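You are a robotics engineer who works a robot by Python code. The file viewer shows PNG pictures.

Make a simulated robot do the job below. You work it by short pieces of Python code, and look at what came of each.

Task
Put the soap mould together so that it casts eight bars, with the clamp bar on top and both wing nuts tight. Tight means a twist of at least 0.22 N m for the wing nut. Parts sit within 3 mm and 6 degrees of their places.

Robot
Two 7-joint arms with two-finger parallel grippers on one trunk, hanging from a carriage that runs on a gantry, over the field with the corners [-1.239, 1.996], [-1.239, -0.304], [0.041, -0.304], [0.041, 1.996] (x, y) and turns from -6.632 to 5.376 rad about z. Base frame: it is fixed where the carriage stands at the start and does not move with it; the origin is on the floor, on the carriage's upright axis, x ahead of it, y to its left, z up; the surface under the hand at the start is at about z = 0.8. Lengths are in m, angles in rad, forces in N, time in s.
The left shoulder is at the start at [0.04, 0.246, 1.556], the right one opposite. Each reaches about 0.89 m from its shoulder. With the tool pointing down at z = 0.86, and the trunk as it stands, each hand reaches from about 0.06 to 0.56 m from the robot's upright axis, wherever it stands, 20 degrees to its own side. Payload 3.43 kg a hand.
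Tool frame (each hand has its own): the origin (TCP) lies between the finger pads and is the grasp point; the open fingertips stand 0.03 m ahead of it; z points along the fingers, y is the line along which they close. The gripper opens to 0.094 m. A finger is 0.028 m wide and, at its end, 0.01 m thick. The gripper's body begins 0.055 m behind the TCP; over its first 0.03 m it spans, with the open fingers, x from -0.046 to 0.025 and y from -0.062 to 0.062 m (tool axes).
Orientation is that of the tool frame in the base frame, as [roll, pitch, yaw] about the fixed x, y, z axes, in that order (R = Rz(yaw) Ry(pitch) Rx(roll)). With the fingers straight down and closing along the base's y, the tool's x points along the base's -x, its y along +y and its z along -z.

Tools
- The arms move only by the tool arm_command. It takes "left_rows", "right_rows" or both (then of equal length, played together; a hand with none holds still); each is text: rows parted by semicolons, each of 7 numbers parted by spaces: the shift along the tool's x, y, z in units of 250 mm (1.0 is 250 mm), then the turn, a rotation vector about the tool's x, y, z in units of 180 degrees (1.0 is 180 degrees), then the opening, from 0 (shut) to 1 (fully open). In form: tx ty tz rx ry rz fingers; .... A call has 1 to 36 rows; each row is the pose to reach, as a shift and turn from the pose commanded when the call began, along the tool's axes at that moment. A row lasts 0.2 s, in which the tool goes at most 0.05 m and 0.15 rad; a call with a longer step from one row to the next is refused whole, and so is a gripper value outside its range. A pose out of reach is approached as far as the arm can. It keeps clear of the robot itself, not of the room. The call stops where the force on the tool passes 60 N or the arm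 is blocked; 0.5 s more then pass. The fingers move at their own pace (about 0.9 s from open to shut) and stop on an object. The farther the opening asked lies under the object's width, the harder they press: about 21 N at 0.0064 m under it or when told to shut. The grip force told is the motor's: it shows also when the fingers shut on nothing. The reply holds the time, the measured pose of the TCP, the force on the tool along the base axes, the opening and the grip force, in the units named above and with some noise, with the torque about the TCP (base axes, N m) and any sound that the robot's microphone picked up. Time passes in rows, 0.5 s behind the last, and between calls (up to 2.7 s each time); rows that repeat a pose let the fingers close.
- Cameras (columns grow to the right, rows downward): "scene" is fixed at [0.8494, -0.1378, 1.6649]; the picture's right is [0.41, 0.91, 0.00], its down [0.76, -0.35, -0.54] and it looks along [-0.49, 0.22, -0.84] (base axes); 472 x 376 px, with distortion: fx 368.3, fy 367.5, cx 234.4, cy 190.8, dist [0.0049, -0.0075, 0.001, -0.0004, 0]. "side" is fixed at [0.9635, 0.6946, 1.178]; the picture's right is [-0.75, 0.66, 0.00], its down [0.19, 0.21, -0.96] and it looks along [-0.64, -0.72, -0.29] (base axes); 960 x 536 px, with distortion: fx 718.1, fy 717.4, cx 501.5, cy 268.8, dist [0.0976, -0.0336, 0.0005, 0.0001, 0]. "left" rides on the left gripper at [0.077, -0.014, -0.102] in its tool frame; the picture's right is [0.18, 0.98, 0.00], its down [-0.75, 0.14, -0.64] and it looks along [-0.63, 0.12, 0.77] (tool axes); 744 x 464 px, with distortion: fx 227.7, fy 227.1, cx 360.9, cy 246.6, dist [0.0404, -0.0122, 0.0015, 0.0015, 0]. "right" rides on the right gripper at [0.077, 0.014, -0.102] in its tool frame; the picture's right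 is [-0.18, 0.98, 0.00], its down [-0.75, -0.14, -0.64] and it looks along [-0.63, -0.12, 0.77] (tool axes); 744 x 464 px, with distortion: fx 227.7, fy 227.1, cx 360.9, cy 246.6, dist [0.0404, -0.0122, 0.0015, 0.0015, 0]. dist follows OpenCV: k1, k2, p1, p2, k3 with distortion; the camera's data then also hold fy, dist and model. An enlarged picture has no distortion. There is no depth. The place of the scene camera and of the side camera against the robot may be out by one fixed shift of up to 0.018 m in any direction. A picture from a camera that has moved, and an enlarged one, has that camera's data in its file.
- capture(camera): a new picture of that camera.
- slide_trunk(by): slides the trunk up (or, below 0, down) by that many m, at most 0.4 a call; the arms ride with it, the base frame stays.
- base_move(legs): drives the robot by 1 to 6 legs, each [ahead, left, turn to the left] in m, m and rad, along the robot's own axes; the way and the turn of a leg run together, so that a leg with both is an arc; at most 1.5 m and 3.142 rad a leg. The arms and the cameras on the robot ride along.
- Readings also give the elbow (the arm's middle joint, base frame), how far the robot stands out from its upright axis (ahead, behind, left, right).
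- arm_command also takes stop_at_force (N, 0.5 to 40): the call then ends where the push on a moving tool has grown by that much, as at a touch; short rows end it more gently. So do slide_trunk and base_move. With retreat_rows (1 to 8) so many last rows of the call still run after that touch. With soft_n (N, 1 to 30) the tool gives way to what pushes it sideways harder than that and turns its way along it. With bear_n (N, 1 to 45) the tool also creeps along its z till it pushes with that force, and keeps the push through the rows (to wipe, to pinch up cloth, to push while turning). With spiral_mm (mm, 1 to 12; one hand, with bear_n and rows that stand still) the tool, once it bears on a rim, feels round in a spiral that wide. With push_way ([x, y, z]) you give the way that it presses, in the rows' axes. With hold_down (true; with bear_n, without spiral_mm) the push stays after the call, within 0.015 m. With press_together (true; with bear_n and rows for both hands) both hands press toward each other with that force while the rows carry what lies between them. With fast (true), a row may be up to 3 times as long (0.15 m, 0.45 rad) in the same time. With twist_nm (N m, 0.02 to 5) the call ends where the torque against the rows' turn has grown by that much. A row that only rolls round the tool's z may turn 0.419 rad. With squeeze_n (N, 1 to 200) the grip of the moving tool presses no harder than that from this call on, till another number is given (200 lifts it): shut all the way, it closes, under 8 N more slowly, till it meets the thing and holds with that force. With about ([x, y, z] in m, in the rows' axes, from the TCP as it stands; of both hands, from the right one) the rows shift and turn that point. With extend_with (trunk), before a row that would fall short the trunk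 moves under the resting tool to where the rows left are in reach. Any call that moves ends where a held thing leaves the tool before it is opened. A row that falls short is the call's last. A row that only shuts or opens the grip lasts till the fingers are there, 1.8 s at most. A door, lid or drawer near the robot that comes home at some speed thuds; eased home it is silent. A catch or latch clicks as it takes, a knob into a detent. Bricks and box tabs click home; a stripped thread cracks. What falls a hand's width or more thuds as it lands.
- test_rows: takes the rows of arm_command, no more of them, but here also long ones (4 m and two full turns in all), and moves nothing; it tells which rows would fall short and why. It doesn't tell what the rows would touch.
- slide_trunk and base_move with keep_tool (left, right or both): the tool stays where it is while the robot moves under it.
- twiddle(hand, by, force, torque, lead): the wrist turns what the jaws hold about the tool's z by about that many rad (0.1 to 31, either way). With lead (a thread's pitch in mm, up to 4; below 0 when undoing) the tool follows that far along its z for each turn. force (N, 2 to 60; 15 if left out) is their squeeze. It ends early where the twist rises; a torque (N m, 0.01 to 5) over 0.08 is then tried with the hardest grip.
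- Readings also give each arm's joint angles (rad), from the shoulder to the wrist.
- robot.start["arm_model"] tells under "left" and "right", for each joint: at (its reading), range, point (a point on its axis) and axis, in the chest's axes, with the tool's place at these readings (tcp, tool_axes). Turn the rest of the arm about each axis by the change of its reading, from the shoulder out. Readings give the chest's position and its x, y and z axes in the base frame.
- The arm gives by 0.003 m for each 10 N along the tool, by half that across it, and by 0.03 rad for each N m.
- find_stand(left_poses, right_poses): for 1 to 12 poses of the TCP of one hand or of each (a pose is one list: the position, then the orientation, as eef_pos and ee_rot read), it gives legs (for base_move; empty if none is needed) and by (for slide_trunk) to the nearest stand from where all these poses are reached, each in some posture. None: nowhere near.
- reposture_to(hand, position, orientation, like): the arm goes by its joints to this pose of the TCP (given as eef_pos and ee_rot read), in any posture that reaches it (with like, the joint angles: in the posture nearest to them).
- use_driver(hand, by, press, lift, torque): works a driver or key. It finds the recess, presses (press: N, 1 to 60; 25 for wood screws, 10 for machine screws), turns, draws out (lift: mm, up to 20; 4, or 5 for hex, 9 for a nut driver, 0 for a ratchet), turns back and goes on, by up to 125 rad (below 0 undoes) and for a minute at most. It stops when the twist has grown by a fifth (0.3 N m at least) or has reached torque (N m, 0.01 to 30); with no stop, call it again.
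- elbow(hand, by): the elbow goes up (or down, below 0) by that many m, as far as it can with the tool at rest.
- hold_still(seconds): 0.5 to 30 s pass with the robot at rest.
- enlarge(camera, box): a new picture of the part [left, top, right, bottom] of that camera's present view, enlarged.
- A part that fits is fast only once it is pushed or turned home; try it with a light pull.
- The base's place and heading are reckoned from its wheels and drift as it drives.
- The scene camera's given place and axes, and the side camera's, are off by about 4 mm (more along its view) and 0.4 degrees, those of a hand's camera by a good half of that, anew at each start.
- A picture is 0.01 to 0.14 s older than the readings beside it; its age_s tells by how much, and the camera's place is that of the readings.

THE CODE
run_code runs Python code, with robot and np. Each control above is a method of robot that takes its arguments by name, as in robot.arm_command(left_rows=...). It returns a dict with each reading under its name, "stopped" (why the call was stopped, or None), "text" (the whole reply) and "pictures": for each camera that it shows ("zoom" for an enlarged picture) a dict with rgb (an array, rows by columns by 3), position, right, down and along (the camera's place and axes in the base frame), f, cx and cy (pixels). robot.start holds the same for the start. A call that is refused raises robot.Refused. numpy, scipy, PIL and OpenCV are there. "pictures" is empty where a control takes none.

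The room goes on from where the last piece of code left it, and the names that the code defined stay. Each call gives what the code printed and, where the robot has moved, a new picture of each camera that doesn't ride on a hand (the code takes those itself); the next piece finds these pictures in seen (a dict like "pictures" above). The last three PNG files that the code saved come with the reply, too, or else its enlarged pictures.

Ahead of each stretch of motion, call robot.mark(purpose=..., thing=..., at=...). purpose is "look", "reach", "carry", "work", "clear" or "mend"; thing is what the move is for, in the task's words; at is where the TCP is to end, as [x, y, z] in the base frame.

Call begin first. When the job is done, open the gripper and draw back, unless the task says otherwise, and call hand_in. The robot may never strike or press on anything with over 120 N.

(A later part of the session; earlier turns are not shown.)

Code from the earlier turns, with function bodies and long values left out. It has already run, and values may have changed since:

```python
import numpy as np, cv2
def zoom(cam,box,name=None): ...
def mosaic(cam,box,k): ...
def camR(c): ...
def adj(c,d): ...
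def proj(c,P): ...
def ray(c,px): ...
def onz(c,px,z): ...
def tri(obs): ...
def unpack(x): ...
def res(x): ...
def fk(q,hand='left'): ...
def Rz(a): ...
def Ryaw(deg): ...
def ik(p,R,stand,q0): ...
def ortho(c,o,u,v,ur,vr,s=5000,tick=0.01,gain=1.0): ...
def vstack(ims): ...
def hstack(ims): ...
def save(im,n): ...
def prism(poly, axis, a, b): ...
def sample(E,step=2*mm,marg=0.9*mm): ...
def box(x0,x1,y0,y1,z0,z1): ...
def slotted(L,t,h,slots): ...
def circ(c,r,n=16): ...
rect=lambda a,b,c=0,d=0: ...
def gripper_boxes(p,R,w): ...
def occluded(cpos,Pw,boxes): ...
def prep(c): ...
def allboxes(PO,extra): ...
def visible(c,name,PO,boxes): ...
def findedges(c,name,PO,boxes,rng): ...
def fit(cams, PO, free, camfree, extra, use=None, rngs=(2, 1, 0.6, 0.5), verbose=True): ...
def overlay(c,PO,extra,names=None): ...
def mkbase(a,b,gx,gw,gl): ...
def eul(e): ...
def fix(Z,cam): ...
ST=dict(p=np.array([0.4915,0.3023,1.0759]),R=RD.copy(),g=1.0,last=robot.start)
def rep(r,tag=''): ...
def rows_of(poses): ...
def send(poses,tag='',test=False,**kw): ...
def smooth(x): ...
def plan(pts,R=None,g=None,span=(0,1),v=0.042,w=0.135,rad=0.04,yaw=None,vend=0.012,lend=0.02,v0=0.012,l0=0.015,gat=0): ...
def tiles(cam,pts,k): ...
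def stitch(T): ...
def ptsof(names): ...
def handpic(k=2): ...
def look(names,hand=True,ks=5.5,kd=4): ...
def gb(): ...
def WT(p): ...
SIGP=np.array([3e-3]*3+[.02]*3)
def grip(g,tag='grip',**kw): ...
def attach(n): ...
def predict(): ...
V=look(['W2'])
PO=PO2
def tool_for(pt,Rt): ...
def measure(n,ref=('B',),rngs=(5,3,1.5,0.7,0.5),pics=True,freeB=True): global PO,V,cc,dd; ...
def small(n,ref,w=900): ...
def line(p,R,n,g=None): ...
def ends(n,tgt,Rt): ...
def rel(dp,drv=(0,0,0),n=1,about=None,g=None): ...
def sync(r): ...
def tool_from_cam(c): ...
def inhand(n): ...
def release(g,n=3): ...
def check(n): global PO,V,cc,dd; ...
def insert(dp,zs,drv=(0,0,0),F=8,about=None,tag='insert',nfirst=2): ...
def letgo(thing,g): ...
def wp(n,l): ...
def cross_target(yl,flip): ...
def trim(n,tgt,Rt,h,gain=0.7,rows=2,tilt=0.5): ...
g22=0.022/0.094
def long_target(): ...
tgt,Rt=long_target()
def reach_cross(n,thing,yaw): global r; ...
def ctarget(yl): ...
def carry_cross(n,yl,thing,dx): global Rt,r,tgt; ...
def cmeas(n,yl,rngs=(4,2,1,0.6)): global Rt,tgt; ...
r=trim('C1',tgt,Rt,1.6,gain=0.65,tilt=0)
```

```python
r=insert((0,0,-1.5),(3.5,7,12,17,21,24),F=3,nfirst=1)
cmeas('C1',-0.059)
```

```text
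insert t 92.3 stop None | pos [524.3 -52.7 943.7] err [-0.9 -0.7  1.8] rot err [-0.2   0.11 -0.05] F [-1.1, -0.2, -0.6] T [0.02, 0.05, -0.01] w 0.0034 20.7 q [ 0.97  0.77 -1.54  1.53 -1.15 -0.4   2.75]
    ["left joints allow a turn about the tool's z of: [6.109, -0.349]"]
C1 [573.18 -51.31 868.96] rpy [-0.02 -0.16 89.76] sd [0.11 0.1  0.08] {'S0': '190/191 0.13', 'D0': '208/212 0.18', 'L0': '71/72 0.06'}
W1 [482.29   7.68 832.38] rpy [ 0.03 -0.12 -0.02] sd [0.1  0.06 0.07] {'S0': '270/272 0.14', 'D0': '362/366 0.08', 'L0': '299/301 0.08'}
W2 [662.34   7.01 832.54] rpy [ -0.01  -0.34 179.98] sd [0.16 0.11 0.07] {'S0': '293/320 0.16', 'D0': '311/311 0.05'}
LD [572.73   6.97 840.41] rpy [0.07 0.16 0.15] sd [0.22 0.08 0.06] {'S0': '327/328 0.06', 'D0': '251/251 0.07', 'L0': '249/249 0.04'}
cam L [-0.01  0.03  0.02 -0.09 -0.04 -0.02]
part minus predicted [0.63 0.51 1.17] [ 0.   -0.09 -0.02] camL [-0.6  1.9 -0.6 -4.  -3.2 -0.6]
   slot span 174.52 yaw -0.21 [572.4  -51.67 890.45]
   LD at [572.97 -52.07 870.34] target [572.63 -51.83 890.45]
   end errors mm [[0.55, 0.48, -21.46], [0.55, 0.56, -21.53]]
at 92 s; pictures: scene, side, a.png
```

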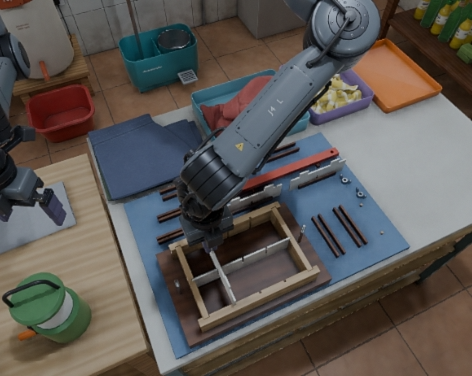

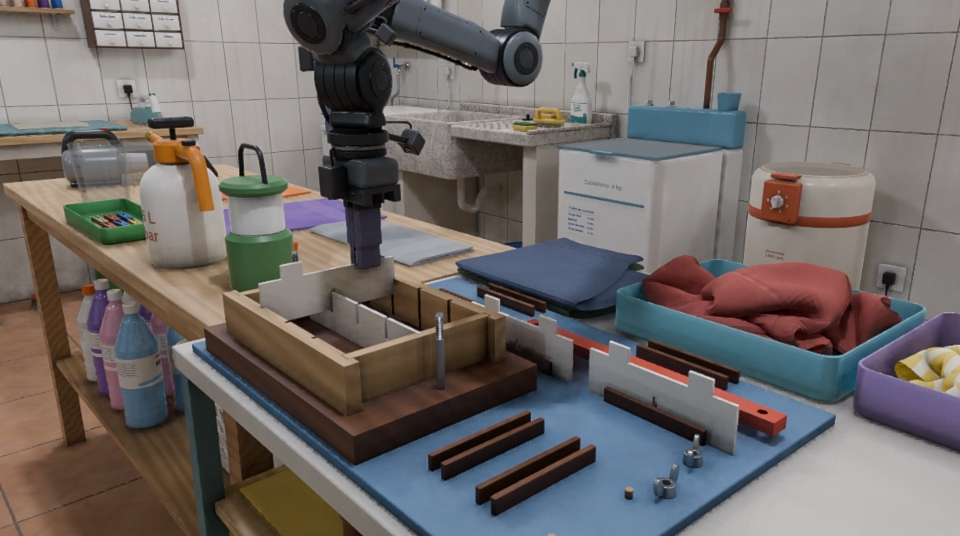

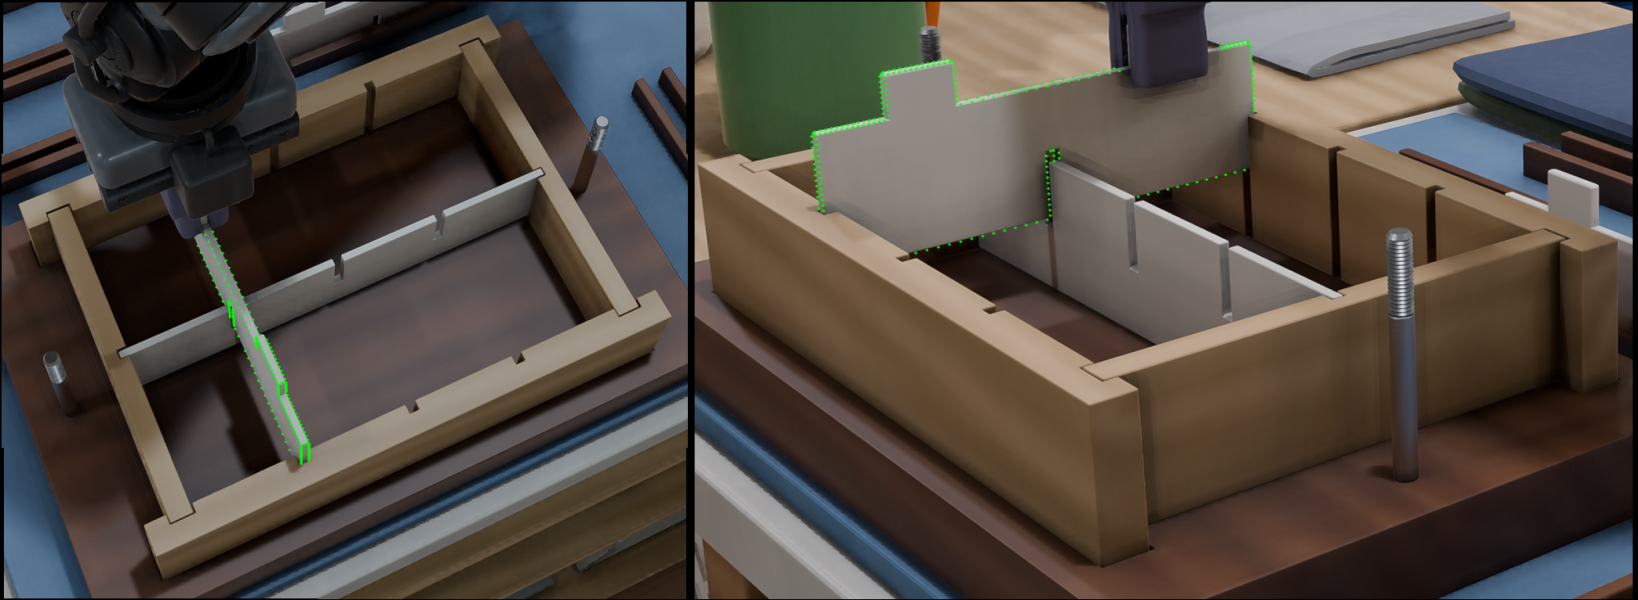

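```python
r=insert((-0.2,-0.6,-1.0),(2.5,4.5,7,12,17,22,26,28.5,30,31),F=6,nfirst=1)
cmeas('C1',-0.059)
```

```text
insert t 95.1 stop stopped in row 11 (left hand): the force on the tool changed by as much as was asked; the commanded pose now lies on the row's line, as far along as the tool got | pos [523.8 -53.3 916.3] err [-1.2 -0.7  5.4] rot err [-0.2   0.23 -0.05] F [0.2, 0.6, -0.1] T [-0.02, 0.04, -0.01] w 0.0034 20.9 q [ 0.93  0.74 -1.55  1.45 -1.08 -0.4   2.69]
    ["left joints allow a turn about the tool's z of: [6.109, -0.349]", "stopped in row 11 (left hand): the force on the tool changed by as much as was asked; the commanded pose now lies on the row's line, as far along as the tool got"]
C1 [572.84 -51.47 840.61] rpy [-0.03  0.06 89.69] sd [0.13 0.36 0.08] {'S0': '117/119 0.16', 'D0': '138/138 0.09', 'L0': '29/29 0.22'}
W1 [482.33   7.69 832.37] rpy [ 0.03 -0.17 -0.02] sd [0.11 0.06 0.06] {'S0': '254/254 0.14', 'D0': '358/365 0.09', 'L0': '289/289 0.06'}
W2 [662.24   7.01 832.5 ] rpy [ -0.01  -0.05 179.99] sd [0.15 0.1  0.07] {'S0': '299/327 0.16', 'D0': '318/318 0.07'}
LD [572.64   7.21 840.45] rpy [0.04 0.16 0.06] sd [0.22 0.08 0.05] {'S0': '316/318 0.06', 'D0': '306/306 0.06', 'L0': '227/228 0.06'}
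cam L [-0.04  0.16  0.03 -0.39 -0.17 -0.  ]
part minus predicted [-0.14  0.44 -0.94] [-0.21 -0.01 -0.08] camL [-0.4  1.7 -0.1 -4.  -1.5 -1.1]
   slot span 174.14 yaw -0.22 [572.21 -51.67 890.42]
   LD at [572.78 -51.81 870.41] target [572.44 -51.73 890.42]
   end errors mm [[0.4, 0.11, -49.76], [0.4, 0.4, -49.86]]
at 95 s; pictures: scene, side, a.png
```

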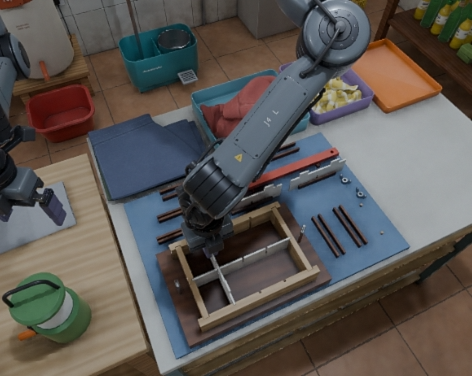

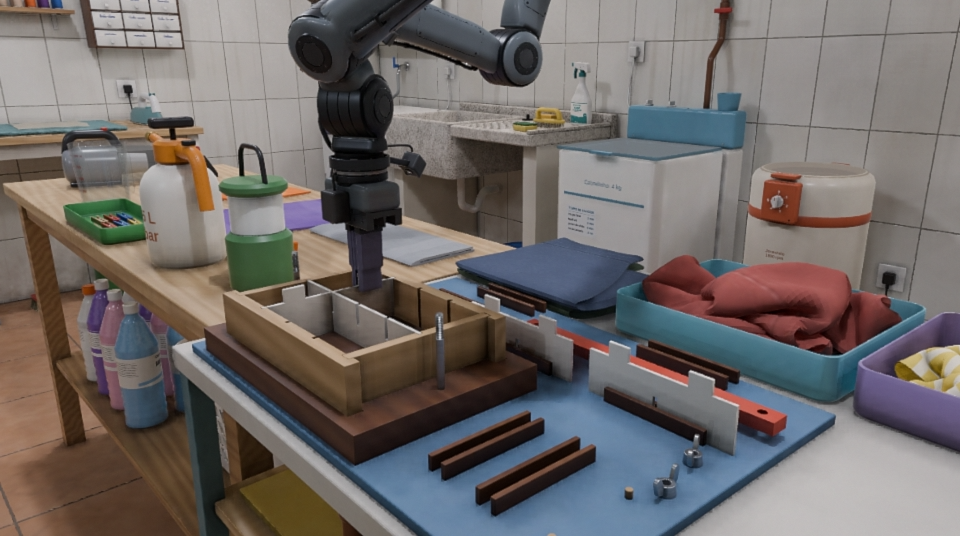

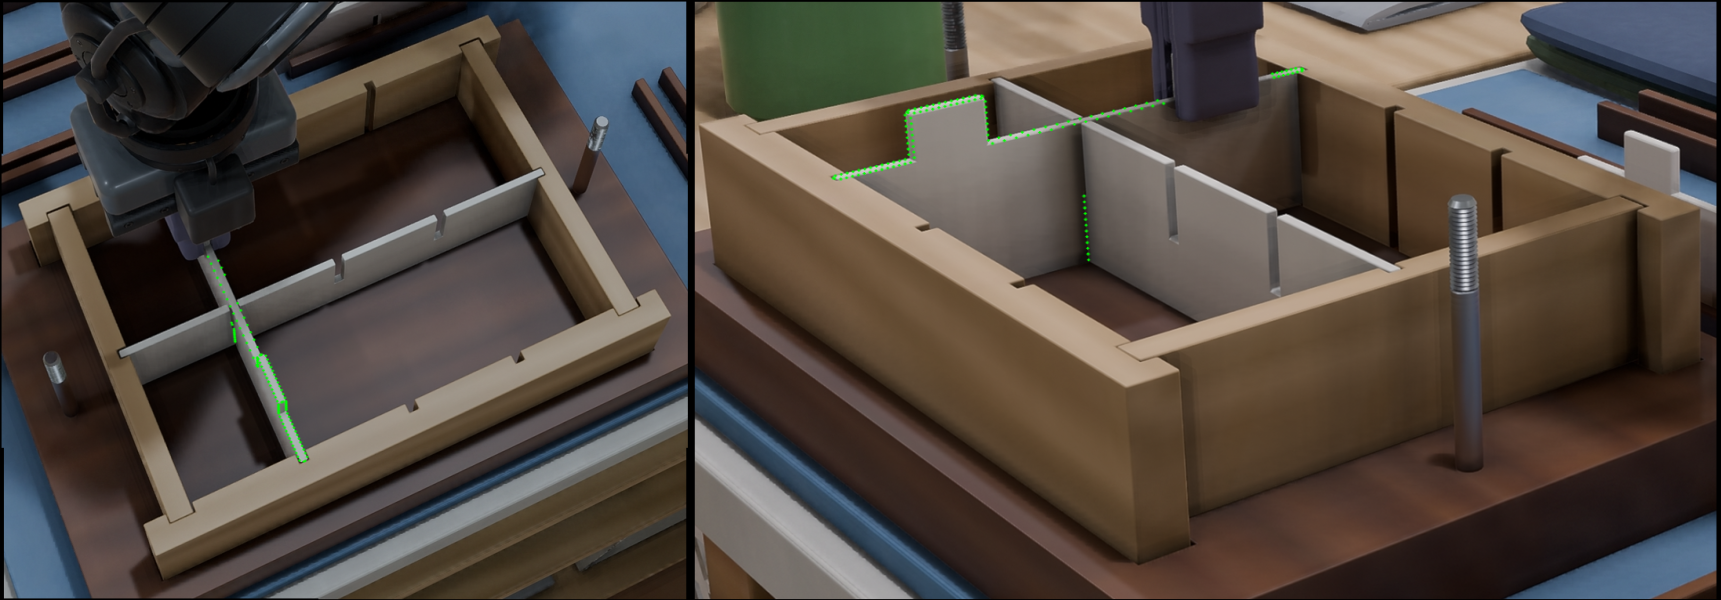

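```python
letgo('cross divider of the soap mould',g22)
pt,Rtool=reach_cross('C2','second cross divider of the soap mould',-90)
```

```text
open t 95.8 stop None | pos [523.8 -53.2 916.2] err [-1.2 -0.6  1.7] rot err [-0.2   0.23 -0.05] F [0.7, -0.1, -0.4] T [0.0, 0.02, 0.0] w 0.0215 0.0 q [ 0.93  0.74 -1.55  1.45 -1.08 -0.4   2.69]
    ["left joints allow a turn about the tool's z of: [6.109, -0.349]"]
reach C2 t 99.9 stop None | pos [418.  154.7 885.4] err [-0.2  1.3  1. ] rot err [-0.   -0.09 -0.05] F [0.3, -0.2, 0.0] T [0.02, 0.02, 0.01] w 0.0215 0.0 q [ 0.77  1.23 -1.82  1.83 -0.6  -0.47  0.9 ]
    ["left joints allow a turn about the tool's z of: [4.014, -2.094]"]
C2 [417.82 107.11 810.42] rpy [-0.05  0.03  0.05] sd [0.15 0.1  0.09] {'S0': '182/186 0.10', 'D0': '198/208 0.14', 'L0': '149/149 0.16'}
cam L [ 1.38  1.45  0.98  1.2   7.   -0.77]
   tool by camera [419.3 156.8 885.6] minus cmd [1.1 3.4 1.3] [-0.03  0.22 -0.17] | part top in tool [-49.6   -1.16  25.25] normal in tool [ 0.0037  1.     -0.0033] up [ 0.0004 -0.0033 -1.    ]
at 100 s; pictures: scene, side, a.png
```

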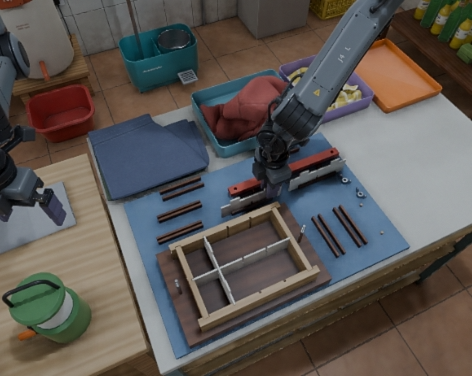

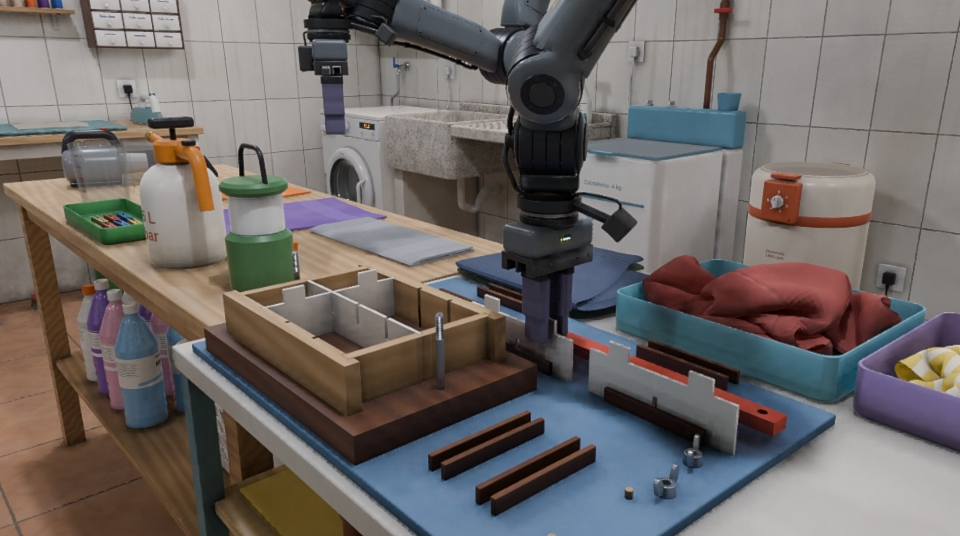

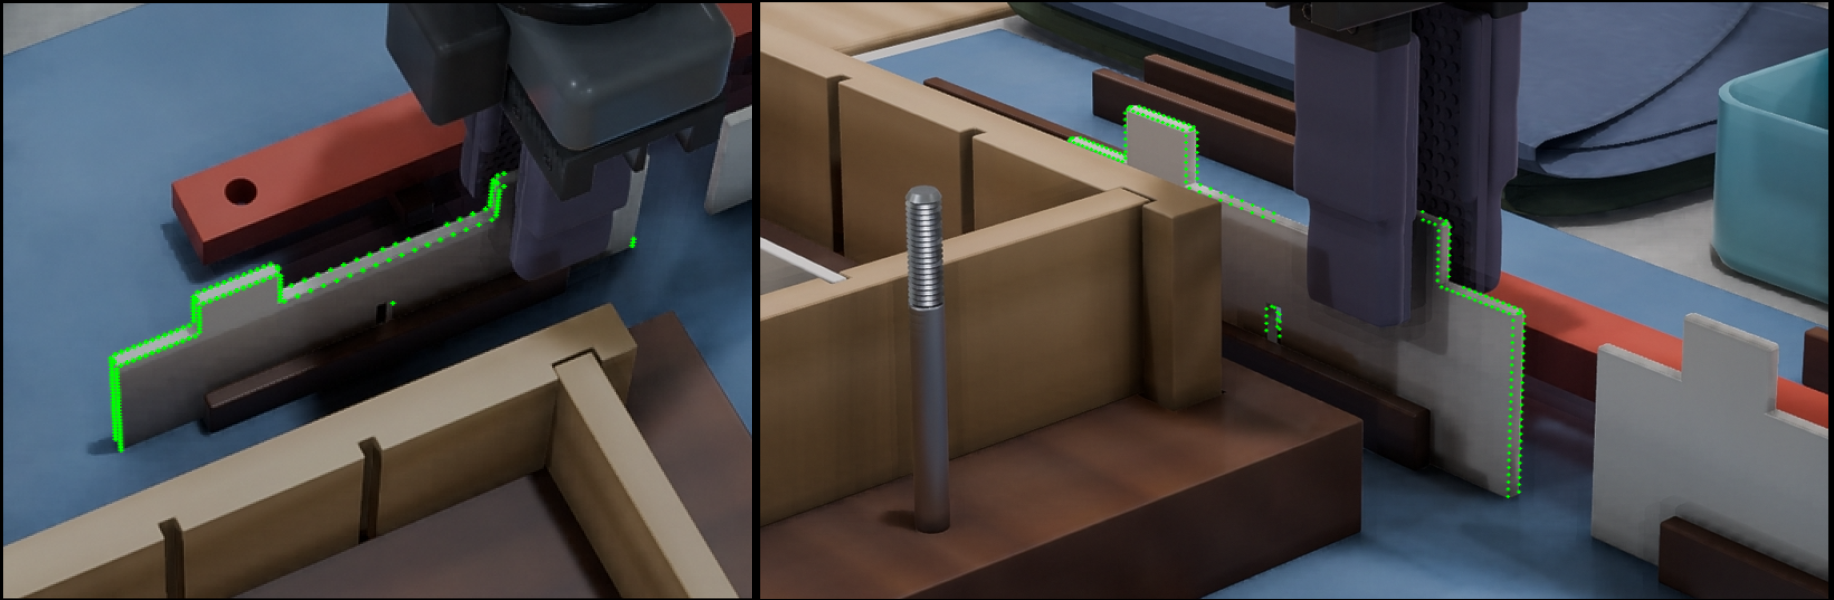

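```python
carry_cross('C2',0.0,'second cross divider of the soap mould',-0.6)
```

```text
grip t 100.6 stop None | pos [417.7 154.  885.1] err [0.1 0.6 0.7] rot err [ 0.   -0.02  0.01] F [-1.0, 0.1, 1.2] T [0.0, 0.09, 0.0] w 0.0038 21.5 q [ 0.77  1.23 -1.82  1.83 -0.6  -0.47  0.91]
    ["left joints allow a turn about the tool's z of: [4.014, -2.094]"]
   slot span 174.14 yaw -0.22 [572.22   7.33 890.44]
   LD at [572.72   7.19 870.45] target [572.42   7.27 890.44]
21 every row is in reach
carry t 105.3 stop None | pos [526.3   7.6 976.6] err [0.1 0.4 2.2] rot err [-0.18  0.01 -0.29] F [0.0, 0.2, -0.3] T [-0.02, 0.02, -0.03] w 0.0038 21.5 q [ 1.01  0.96 -1.56  1.71 -1.15 -0.36  2.74]
    ["left joints allow a turn about the tool's z of: [5.934, -0.349]"]
C2 [575.43   7.52 901.51] rpy [ 0.21  0.02 89.57] sd [0.08 0.08 0.07] {'S0': '223/225 0.17', 'D0': '273/290 0.18', 'L0': '85/85 0.06'}
W1 [482.36   7.71 832.36] rpy [ 0.05 -0.16 -0.02] sd [0.11 0.07 0.07] {'S0': '284/287 0.16', 'D0': '315/316 0.09', 'L0': '287/294 0.11'}
W2 [662.25   6.99 832.46] rpy [ -0.02  -0.   179.99] sd [0.15 0.1  0.07] {'S0': '285/312 0.18', 'D0': '319/319 0.05', 'L0': '38/44 0.19'}
LD [572.57   7.3  840.38] rpy [0.09 0.23 0.04] sd [0.23 0.08 0.07] {'S0': '301/301 0.05', 'D0': '207/207 0.06', 'L0': '197/198 0.05'}
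cam L [ 0.05 -0.03 -0.    0.14  0.21 -0.05]
part minus predicted [3.01 0.25 1.07] [-0.01  0.21 -0.21] camL [-0.7  1.7  0.6 -2.4 -0.7 -1.7]
   slot span 174.07 yaw -0.23 [572.22   7.32 890.42]
   LD at [572.69   7.25 870.38] target [572.41   7.29 890.42]
   end errors mm [[3.02, -0.07, 10.77], [3.03, 0.53, 11.41]]
at 105 s; pictures: scene, side, a.png
```

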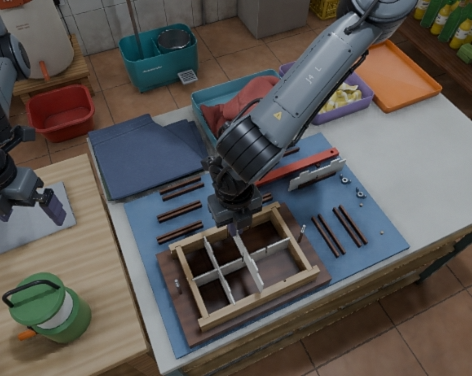

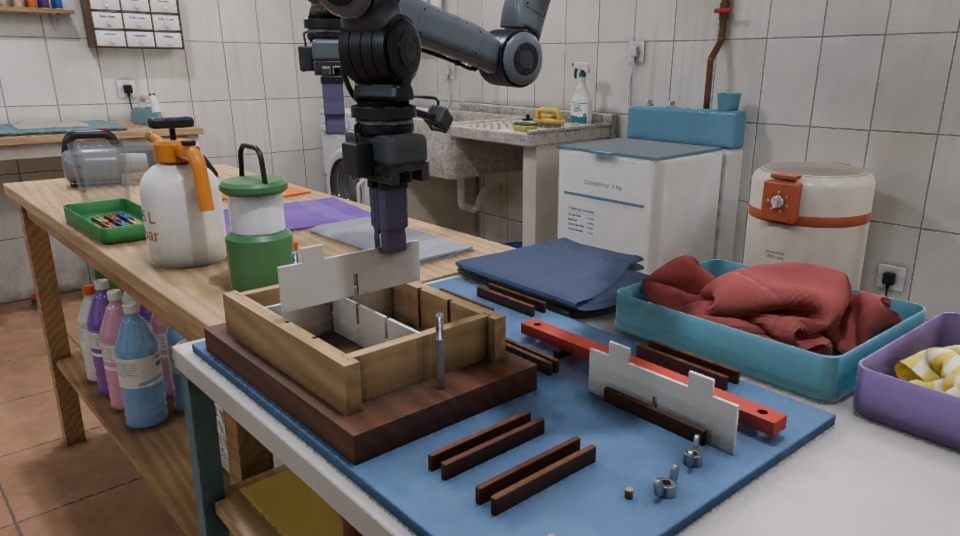

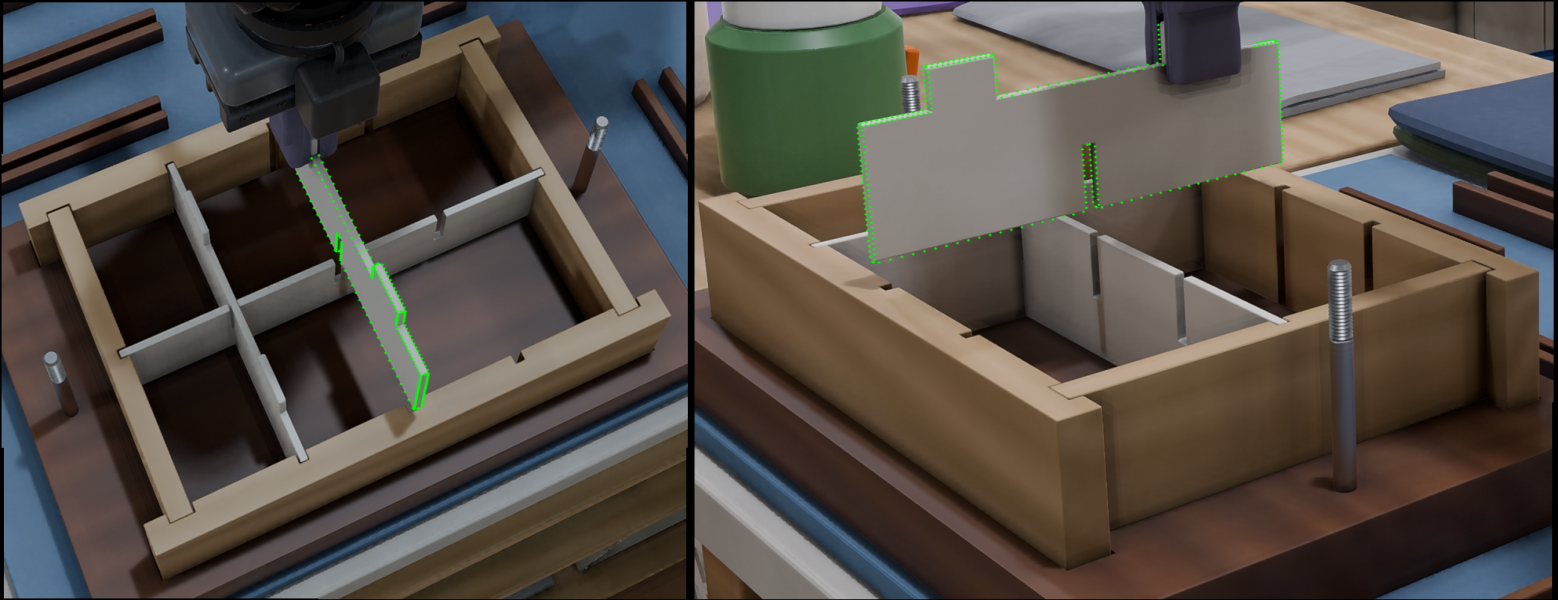

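```python
r=trim('C2',tgt,Rt,1.8,gain=0.82,tilt=0,rows=3)
cmeas('C2',0.0)
```

```text
trim [-2.48 -0.19 -9.29] [ 0.   -0.    0.16]
trim t 106.2 stop None | pos [523.6   7.  966. ] err [-0.1  0.1  0.8] rot err [-0.06  0.12  0.07] F [0.5, 0.8, 0.3] T [-0.02, 0.02, 0.0] w 0.0038 21.1 q [ 1.    0.96 -1.57  1.7  -1.13 -0.37  2.74]
    ["left joints allow a turn about the tool's z of: [5.934, -0.349]"]
C2 [572.33   8.2  892.05] rpy [ 0.3  -0.07 90.06] sd [0.08 0.09 0.07] {'S0': '223/224 0.17', 'D0': '266/282 0.19', 'L0': '83/84 0.06'}
W1 [482.3    7.7  832.35] rpy [ 0.05 -0.1  -0.01] sd [0.12 0.07 0.08] {'S0': '278/280 0.14', 'D0': '292/294 0.10', 'L0': '269/270 0.14'}
W2 [662.26   7.01 832.47] rpy [ -0.02   0.01 179.99] sd [0.15 0.1  0.07] {'S0': '285/311 0.18', 'D0': '314/314 0.06', 'L0': '27/30 0.23'}
LD [572.55   7.3  840.38] rpy [0.1  0.25 0.05] sd [0.23 0.08 0.07] {'S0': '293/293 0.05', 'D0': '177/177 0.06', 'L0': '202/203 0.05'}
cam L [-0.   -0.01 -0.01  0.01 -0.02  0.01]
part minus predicted [-0.62  0.87 -0.16] [0.09 0.09 0.32] camL [-1.5  2.2 -0.1 -4.3 -1.8 -1.7]
   slot span 174.05 yaw -0.21 [572.23   7.32 890.41]
   LD at [572.68   7.24 870.38] target [572.41   7.29 890.41]
   end errors mm [[-0.08, 1.32, 1.18], [-0.08, 0.51, 2.1]]
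at 106 s; pictures: scene, side, a.png
```

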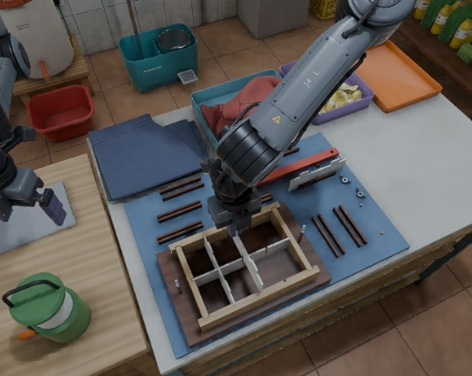

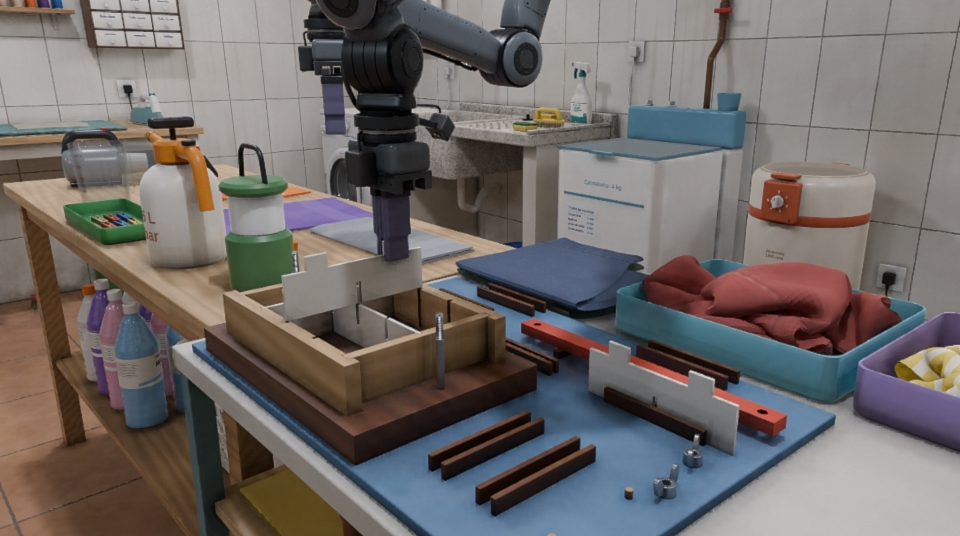

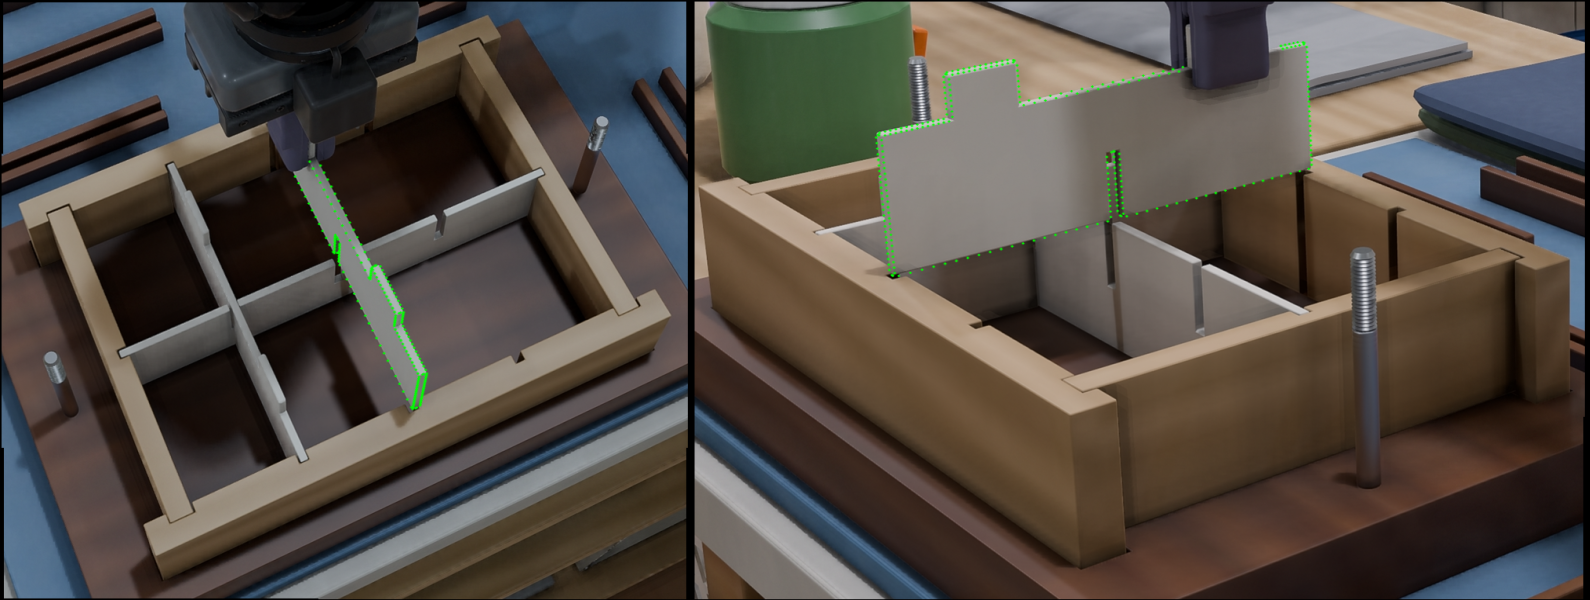

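```python
r=insert((0,-0.55,-0.4),(1.4,2.8,4.5),drv=(0,0,-0.1),about=PO['C2'][1],F=3,nfirst=1)
cmeas('C2',0.0)
```

```text
insert t 107.3 stop None | pos [523.8   6.  960.4] err [ 0.1 -0.4 -0.3] rot err [-0.13  0.12  0.17] F [-0.4, 0.4, -0.7] T [0.01, 0.01, 0.01] w 0.0038 21.0 q [ 0.99  0.95 -1.57  1.68 -1.12 -0.37  2.73]
    ["left joints allow a turn about the tool's z of: [5.934, -0.349]"]
C2 [572.86   7.66 887.42] rpy [ 0.19  0.01 90.  ] sd [0.08 0.09 0.08] {'S0': '221/221 0.17', 'D0': '269/279 0.20', 'L0': '82/82 0.06'}
W1 [482.22   7.66 832.36] rpy [ 0.05 -0.02 -0.01] sd [0.12 0.07 0.08] {'S0': '242/244 0.14', 'D0': '286/287 0.09', 'L0': '280/280 0.14'}
W2 [662.25   6.99 832.48] rpy [ -0.02  -0.11 179.98] sd [0.15 0.1  0.07] {'S0': '282/309 0.18', 'D0': '310/310 0.06', 'L0': '21/21 0.24'}
LD [572.53   7.28 840.39] rpy [0.1  0.28 0.05] sd [0.24 0.08 0.07] {'S0': '291/291 0.04', 'D0': '175/175 0.06', 'L0': '202/203 0.05'}
cam L [ 0.01 -0.01  0.01 -0.01  0.    0.02]
part minus predicted [ 0.53  0.   -0.13] [-0.08 -0.12  0.04] camL [-1.3  2.6 -0.1 -3.2 -0.7 -3. ]
   slot span 174.16 yaw -0.21 [572.28   7.29 890.43]
   LD at [572.67   7.23 870.39] target [572.44   7.27 890.43]
   end errors mm [[0.42, 0.7, -3.28], [0.42, 0.08, -2.72]]
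at 107 s; pictures: scene, side, a.png
```

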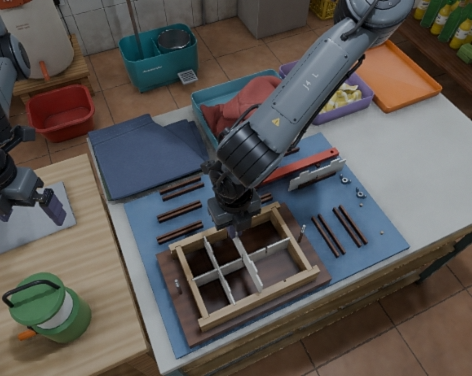

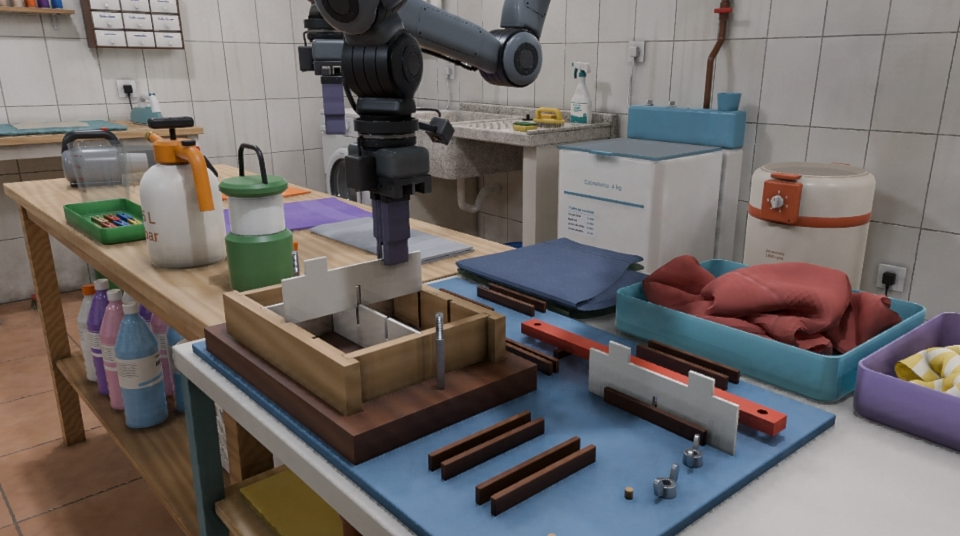

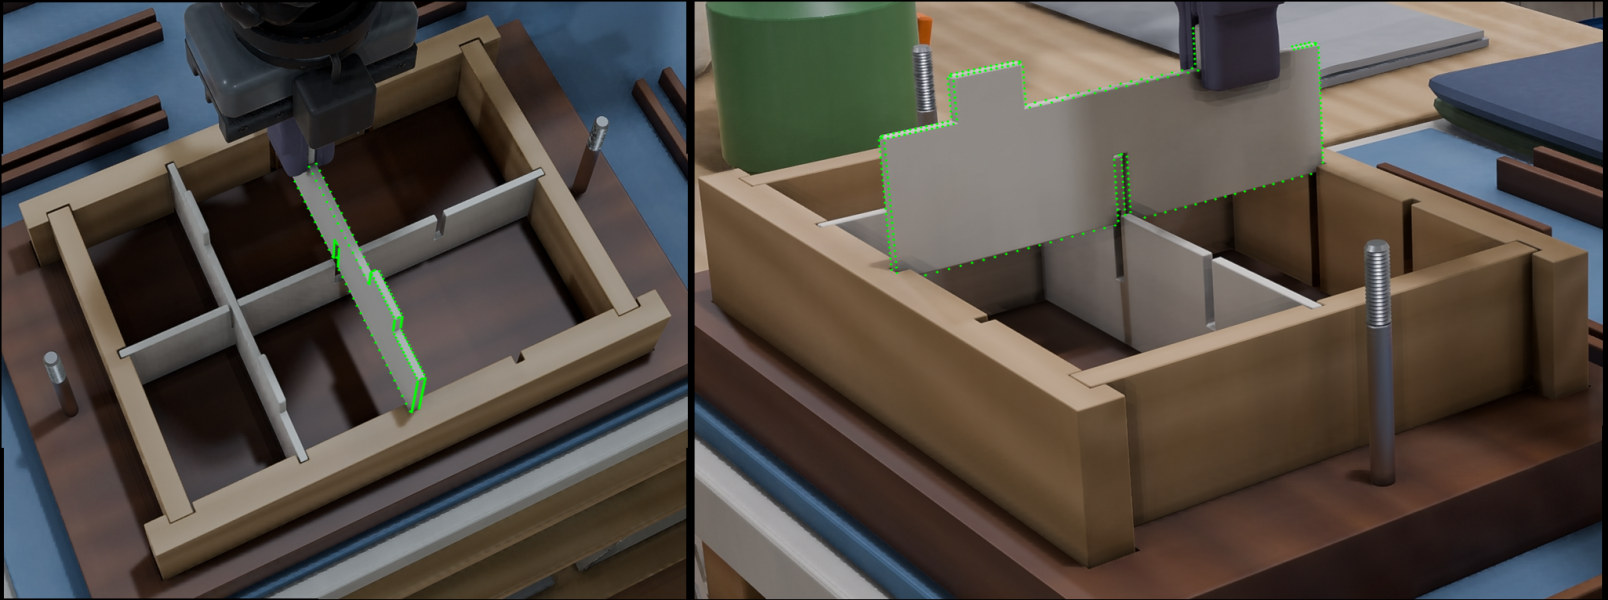

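```python
r=insert((-0.3,-0.4,-15),(19,22,25,30,35,40,44,46.5,48,49.3),drv=(0,0,-0.1),about=PO['C2'][1],F=5,nfirst=3)
cmeas('C2',0.0,(6,4,2,1,0.6))
```

```text
insert t 110.5 stop stopped in row 13 (left hand): the force on the tool changed by as much as was asked; the commanded pose now lies on the row's line, as far along as the tool got | pos [523.5   5.  915. ] err [ 0.1 -1.1  3.6] rot err [-0.07 -0.05 -0.19] F [0.0, 0.3, -0.1] T [0.0, -0.04, 0.02] w 0.0038 21.0 q [ 0.92  0.89 -1.59  1.56 -1.01 -0.39  2.64]
    ["left joints allow a turn about the tool's z of: [5.934, -0.349]", "stopped in row 13 (left hand): the force on the tool changed by as much as was asked; the commanded pose now lies on the row's line, as far along as the tool got"]
C2 [572.1    6.9  840.55] rpy [ 0.02 -0.14 89.5 ] sd [0.15 0.43 0.08] {'S0': '123/124 0.14', 'D0': '128/137 0.12', 'L0': '20/20 0.11'}
W1 [482.06   7.57 832.4 ] rpy [ 0.02 -0.19 -0.03] sd [0.12 0.07 0.06] {'S0': '236/238 0.16', 'D0': '288/296 0.10', 'L0': '284/284 0.09'}
W2 [662.29   6.45 832.49] rpy [ -0.03   0.   179.98] sd [0.15 0.11 0.07] {'S0': '281/307 0.16', 'D0': '317/317 0.06'}
LD [571.75   7.13 840.47] rpy [ 0.05  0.24 -0.02] sd [0.24 0.08 0.05] {'S0': '271/272 0.05', 'D0': '288/288 0.05', 'L0': '218/218 0.06'}
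cam L [-0.36 -0.08 -0.31  0.45 -0.94 -0.47]
part minus predicted [-0.46 -0.35 -1.47] [ 0.15 -0.16 -0.4 ] camL [-1.5  0.5  0.8 -6.1 -2.2  0.3]
   slot span 174.42 yaw -0.37 [572.08   6.99 890.45]
   LD at [571.88   7.11 870.47] target [572.     7.04 890.45]
   end errors mm [[0.1, -0.32, -49.94], [0.1, 0.06, -49.87]]
at 110 s; pictures: scene, side, a.png
```

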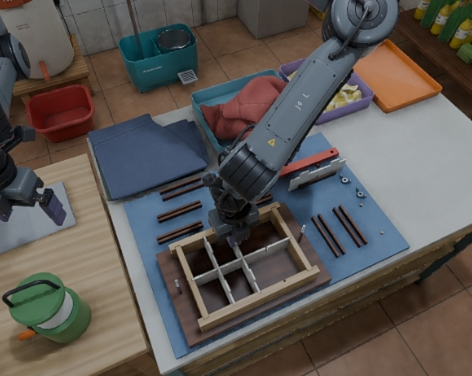

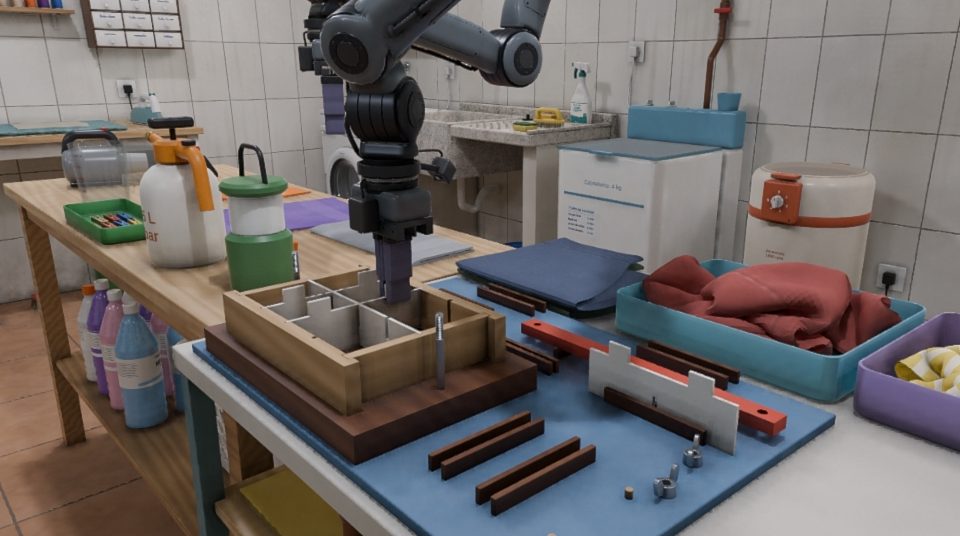

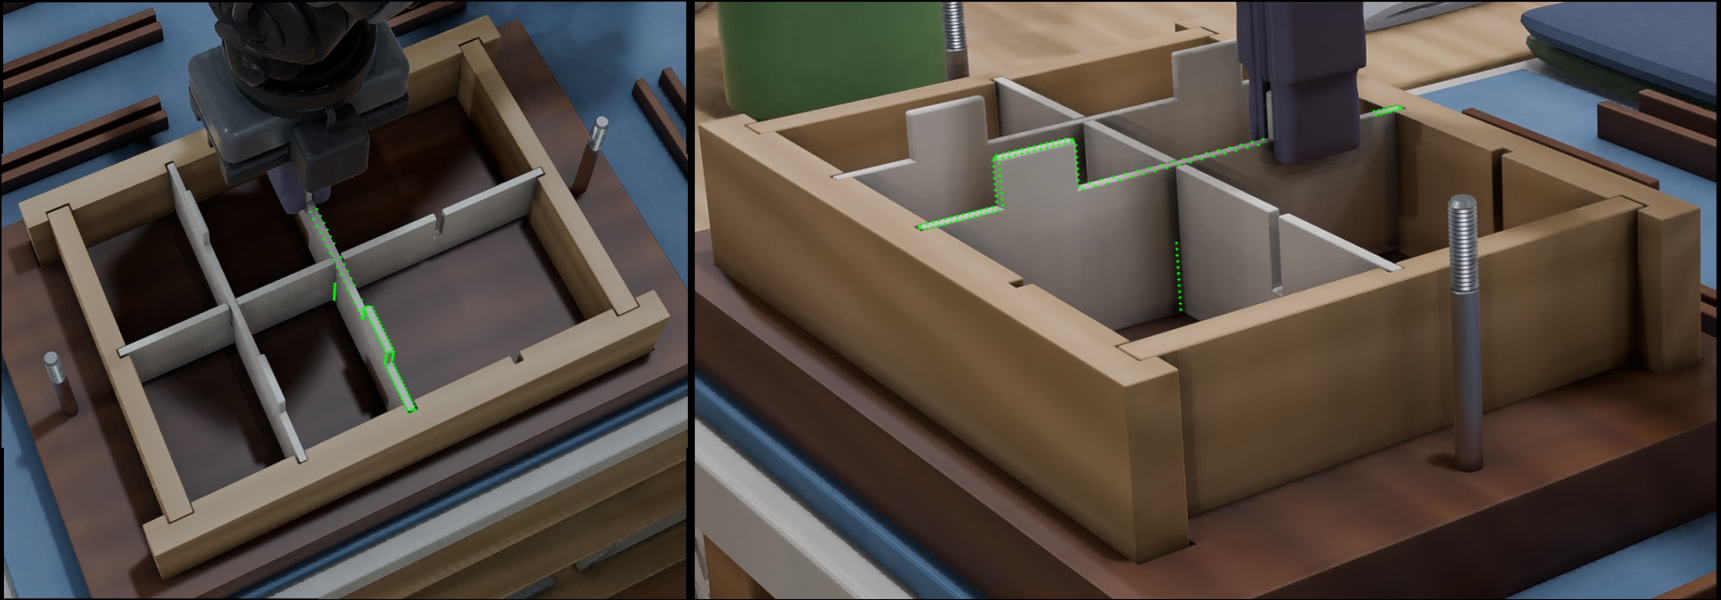

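```python
letgo('second cross divider of the soap mould',g22)
pt,Rtool=reach_cross('C3','third cross divider of the soap mould',-90)
```

```text
open t 111.0 stop None | pos [523.5   5.1 914.9] err [ 0.1 -1.  -0.4] rot err [-0.   -0.05 -0.19] F [0.1, 0.8, -0.1] T [0.01, 0.01, -0.03] w 0.0215 0.0 q [ 0.92  0.89 -1.59  1.56 -1.01 -0.39  2.64]
    ["left joints allow a turn about the tool's z of: [5.934, -0.349]"]
reach C3 t 115.0 stop None | pos [416.1 353.7 882.4] err [-2.1  0.1 -2.1] rot err [0.17 0.03 0.18] F [-0.6, -0.3, 0.6] T [-0.01, -0.02, -0.01] w 0.0215 0.1 q [ 0.55  1.5  -1.84  1.65 -0.29 -0.13  0.57]
    ["left joints allow a turn about the tool's z of: [3.491, -2.443]"]
C3 [417.68 307.46 810.71] rpy [ 0.13  0.38 -0.1 ] sd [0.15 0.09 0.09] {'S0': '194/197 0.09', 'D0': '236/238 0.11', 'L0': '83/135 0.31'}
cam L [ -5.58  -0.12  -0.39  15.85 -43.55  -6.05]
   tool by camera [413.7 354.5 883.1] minus cmd [-4.5  1.  -1.5] [ 1.06 -2.33 -0.16] | part top in tool [-47.57   3.53  21.64] normal in tool [0.0006 0.9989 0.0472] up [ 0.0163  0.0472 -0.9988]
at 115 s; pictures: scene, side, a.png
```

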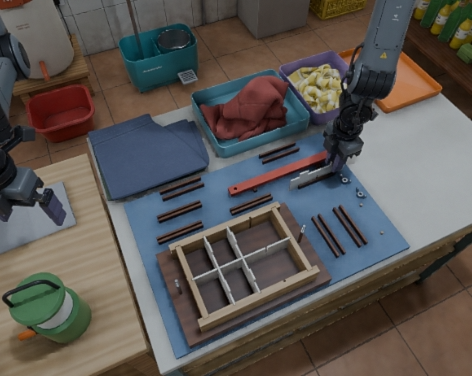

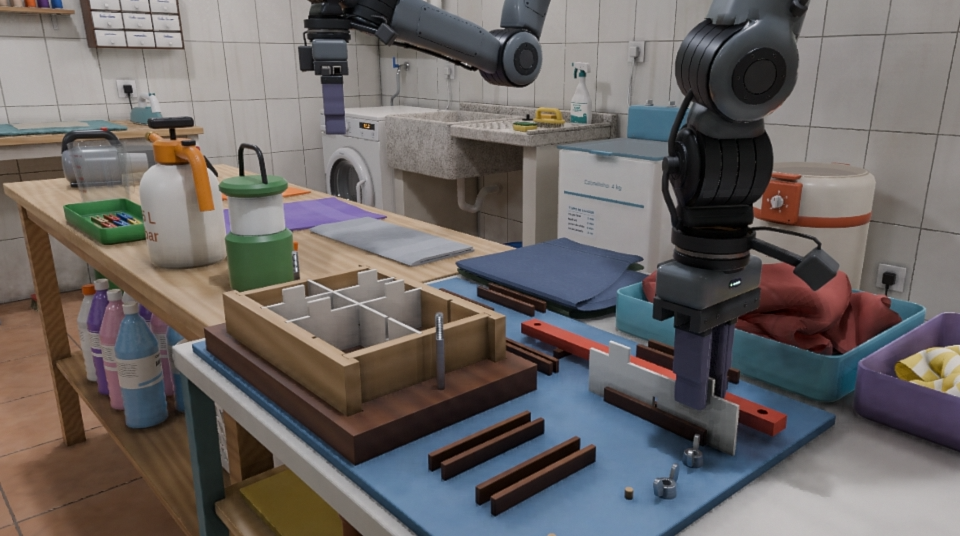

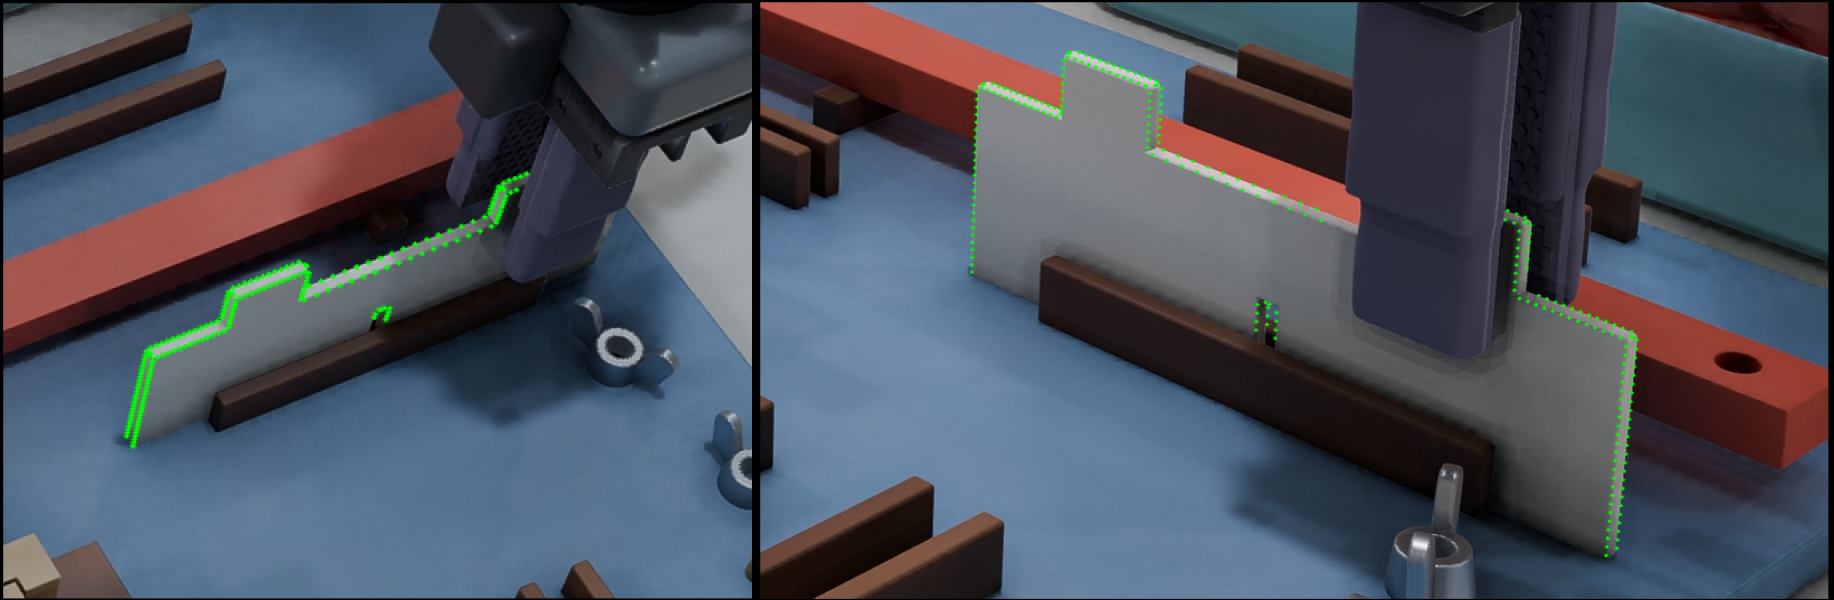

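```python
V2=dict(V); V2['L']=[adj(V['L'][0],np.array([2,1.5,0,0,5,-1])*1e-3)]
P2,cc,dd=fit(V2,PO,{'C3':SIGP/3},{'L':np.array([2e-3]*3+[.003]*3)},gb(),rngs=(2,1.5,1,0.6))
PO=P2; inhand('C3'); save(overlay(cc['L'][0],PO,gb()),'a.png')
```

```text
C3 [417.68 307.44 810.65] rpy [ 0.12  0.29 -0.06] sd [0.13 0.08 0.09] {'S0': '195/197 0.09', 'D0': '237/238 0.11', 'L0': '156/156 0.11'}
cam L [ 0.67  1.48  0.7   0.75 -0.11 -0.47]
   tool by camera [417.3 356.2 884.4] minus cmd [-0.9  2.6 -0.1] [0.2  0.45 0.1 ] | part top in tool [-48.9    0.74  23.59] normal in tool [-0.0028  1.     -0.0028] up [ 0.0014 -0.0028 -1.    ]
at 115 s; pictures: a.png
```

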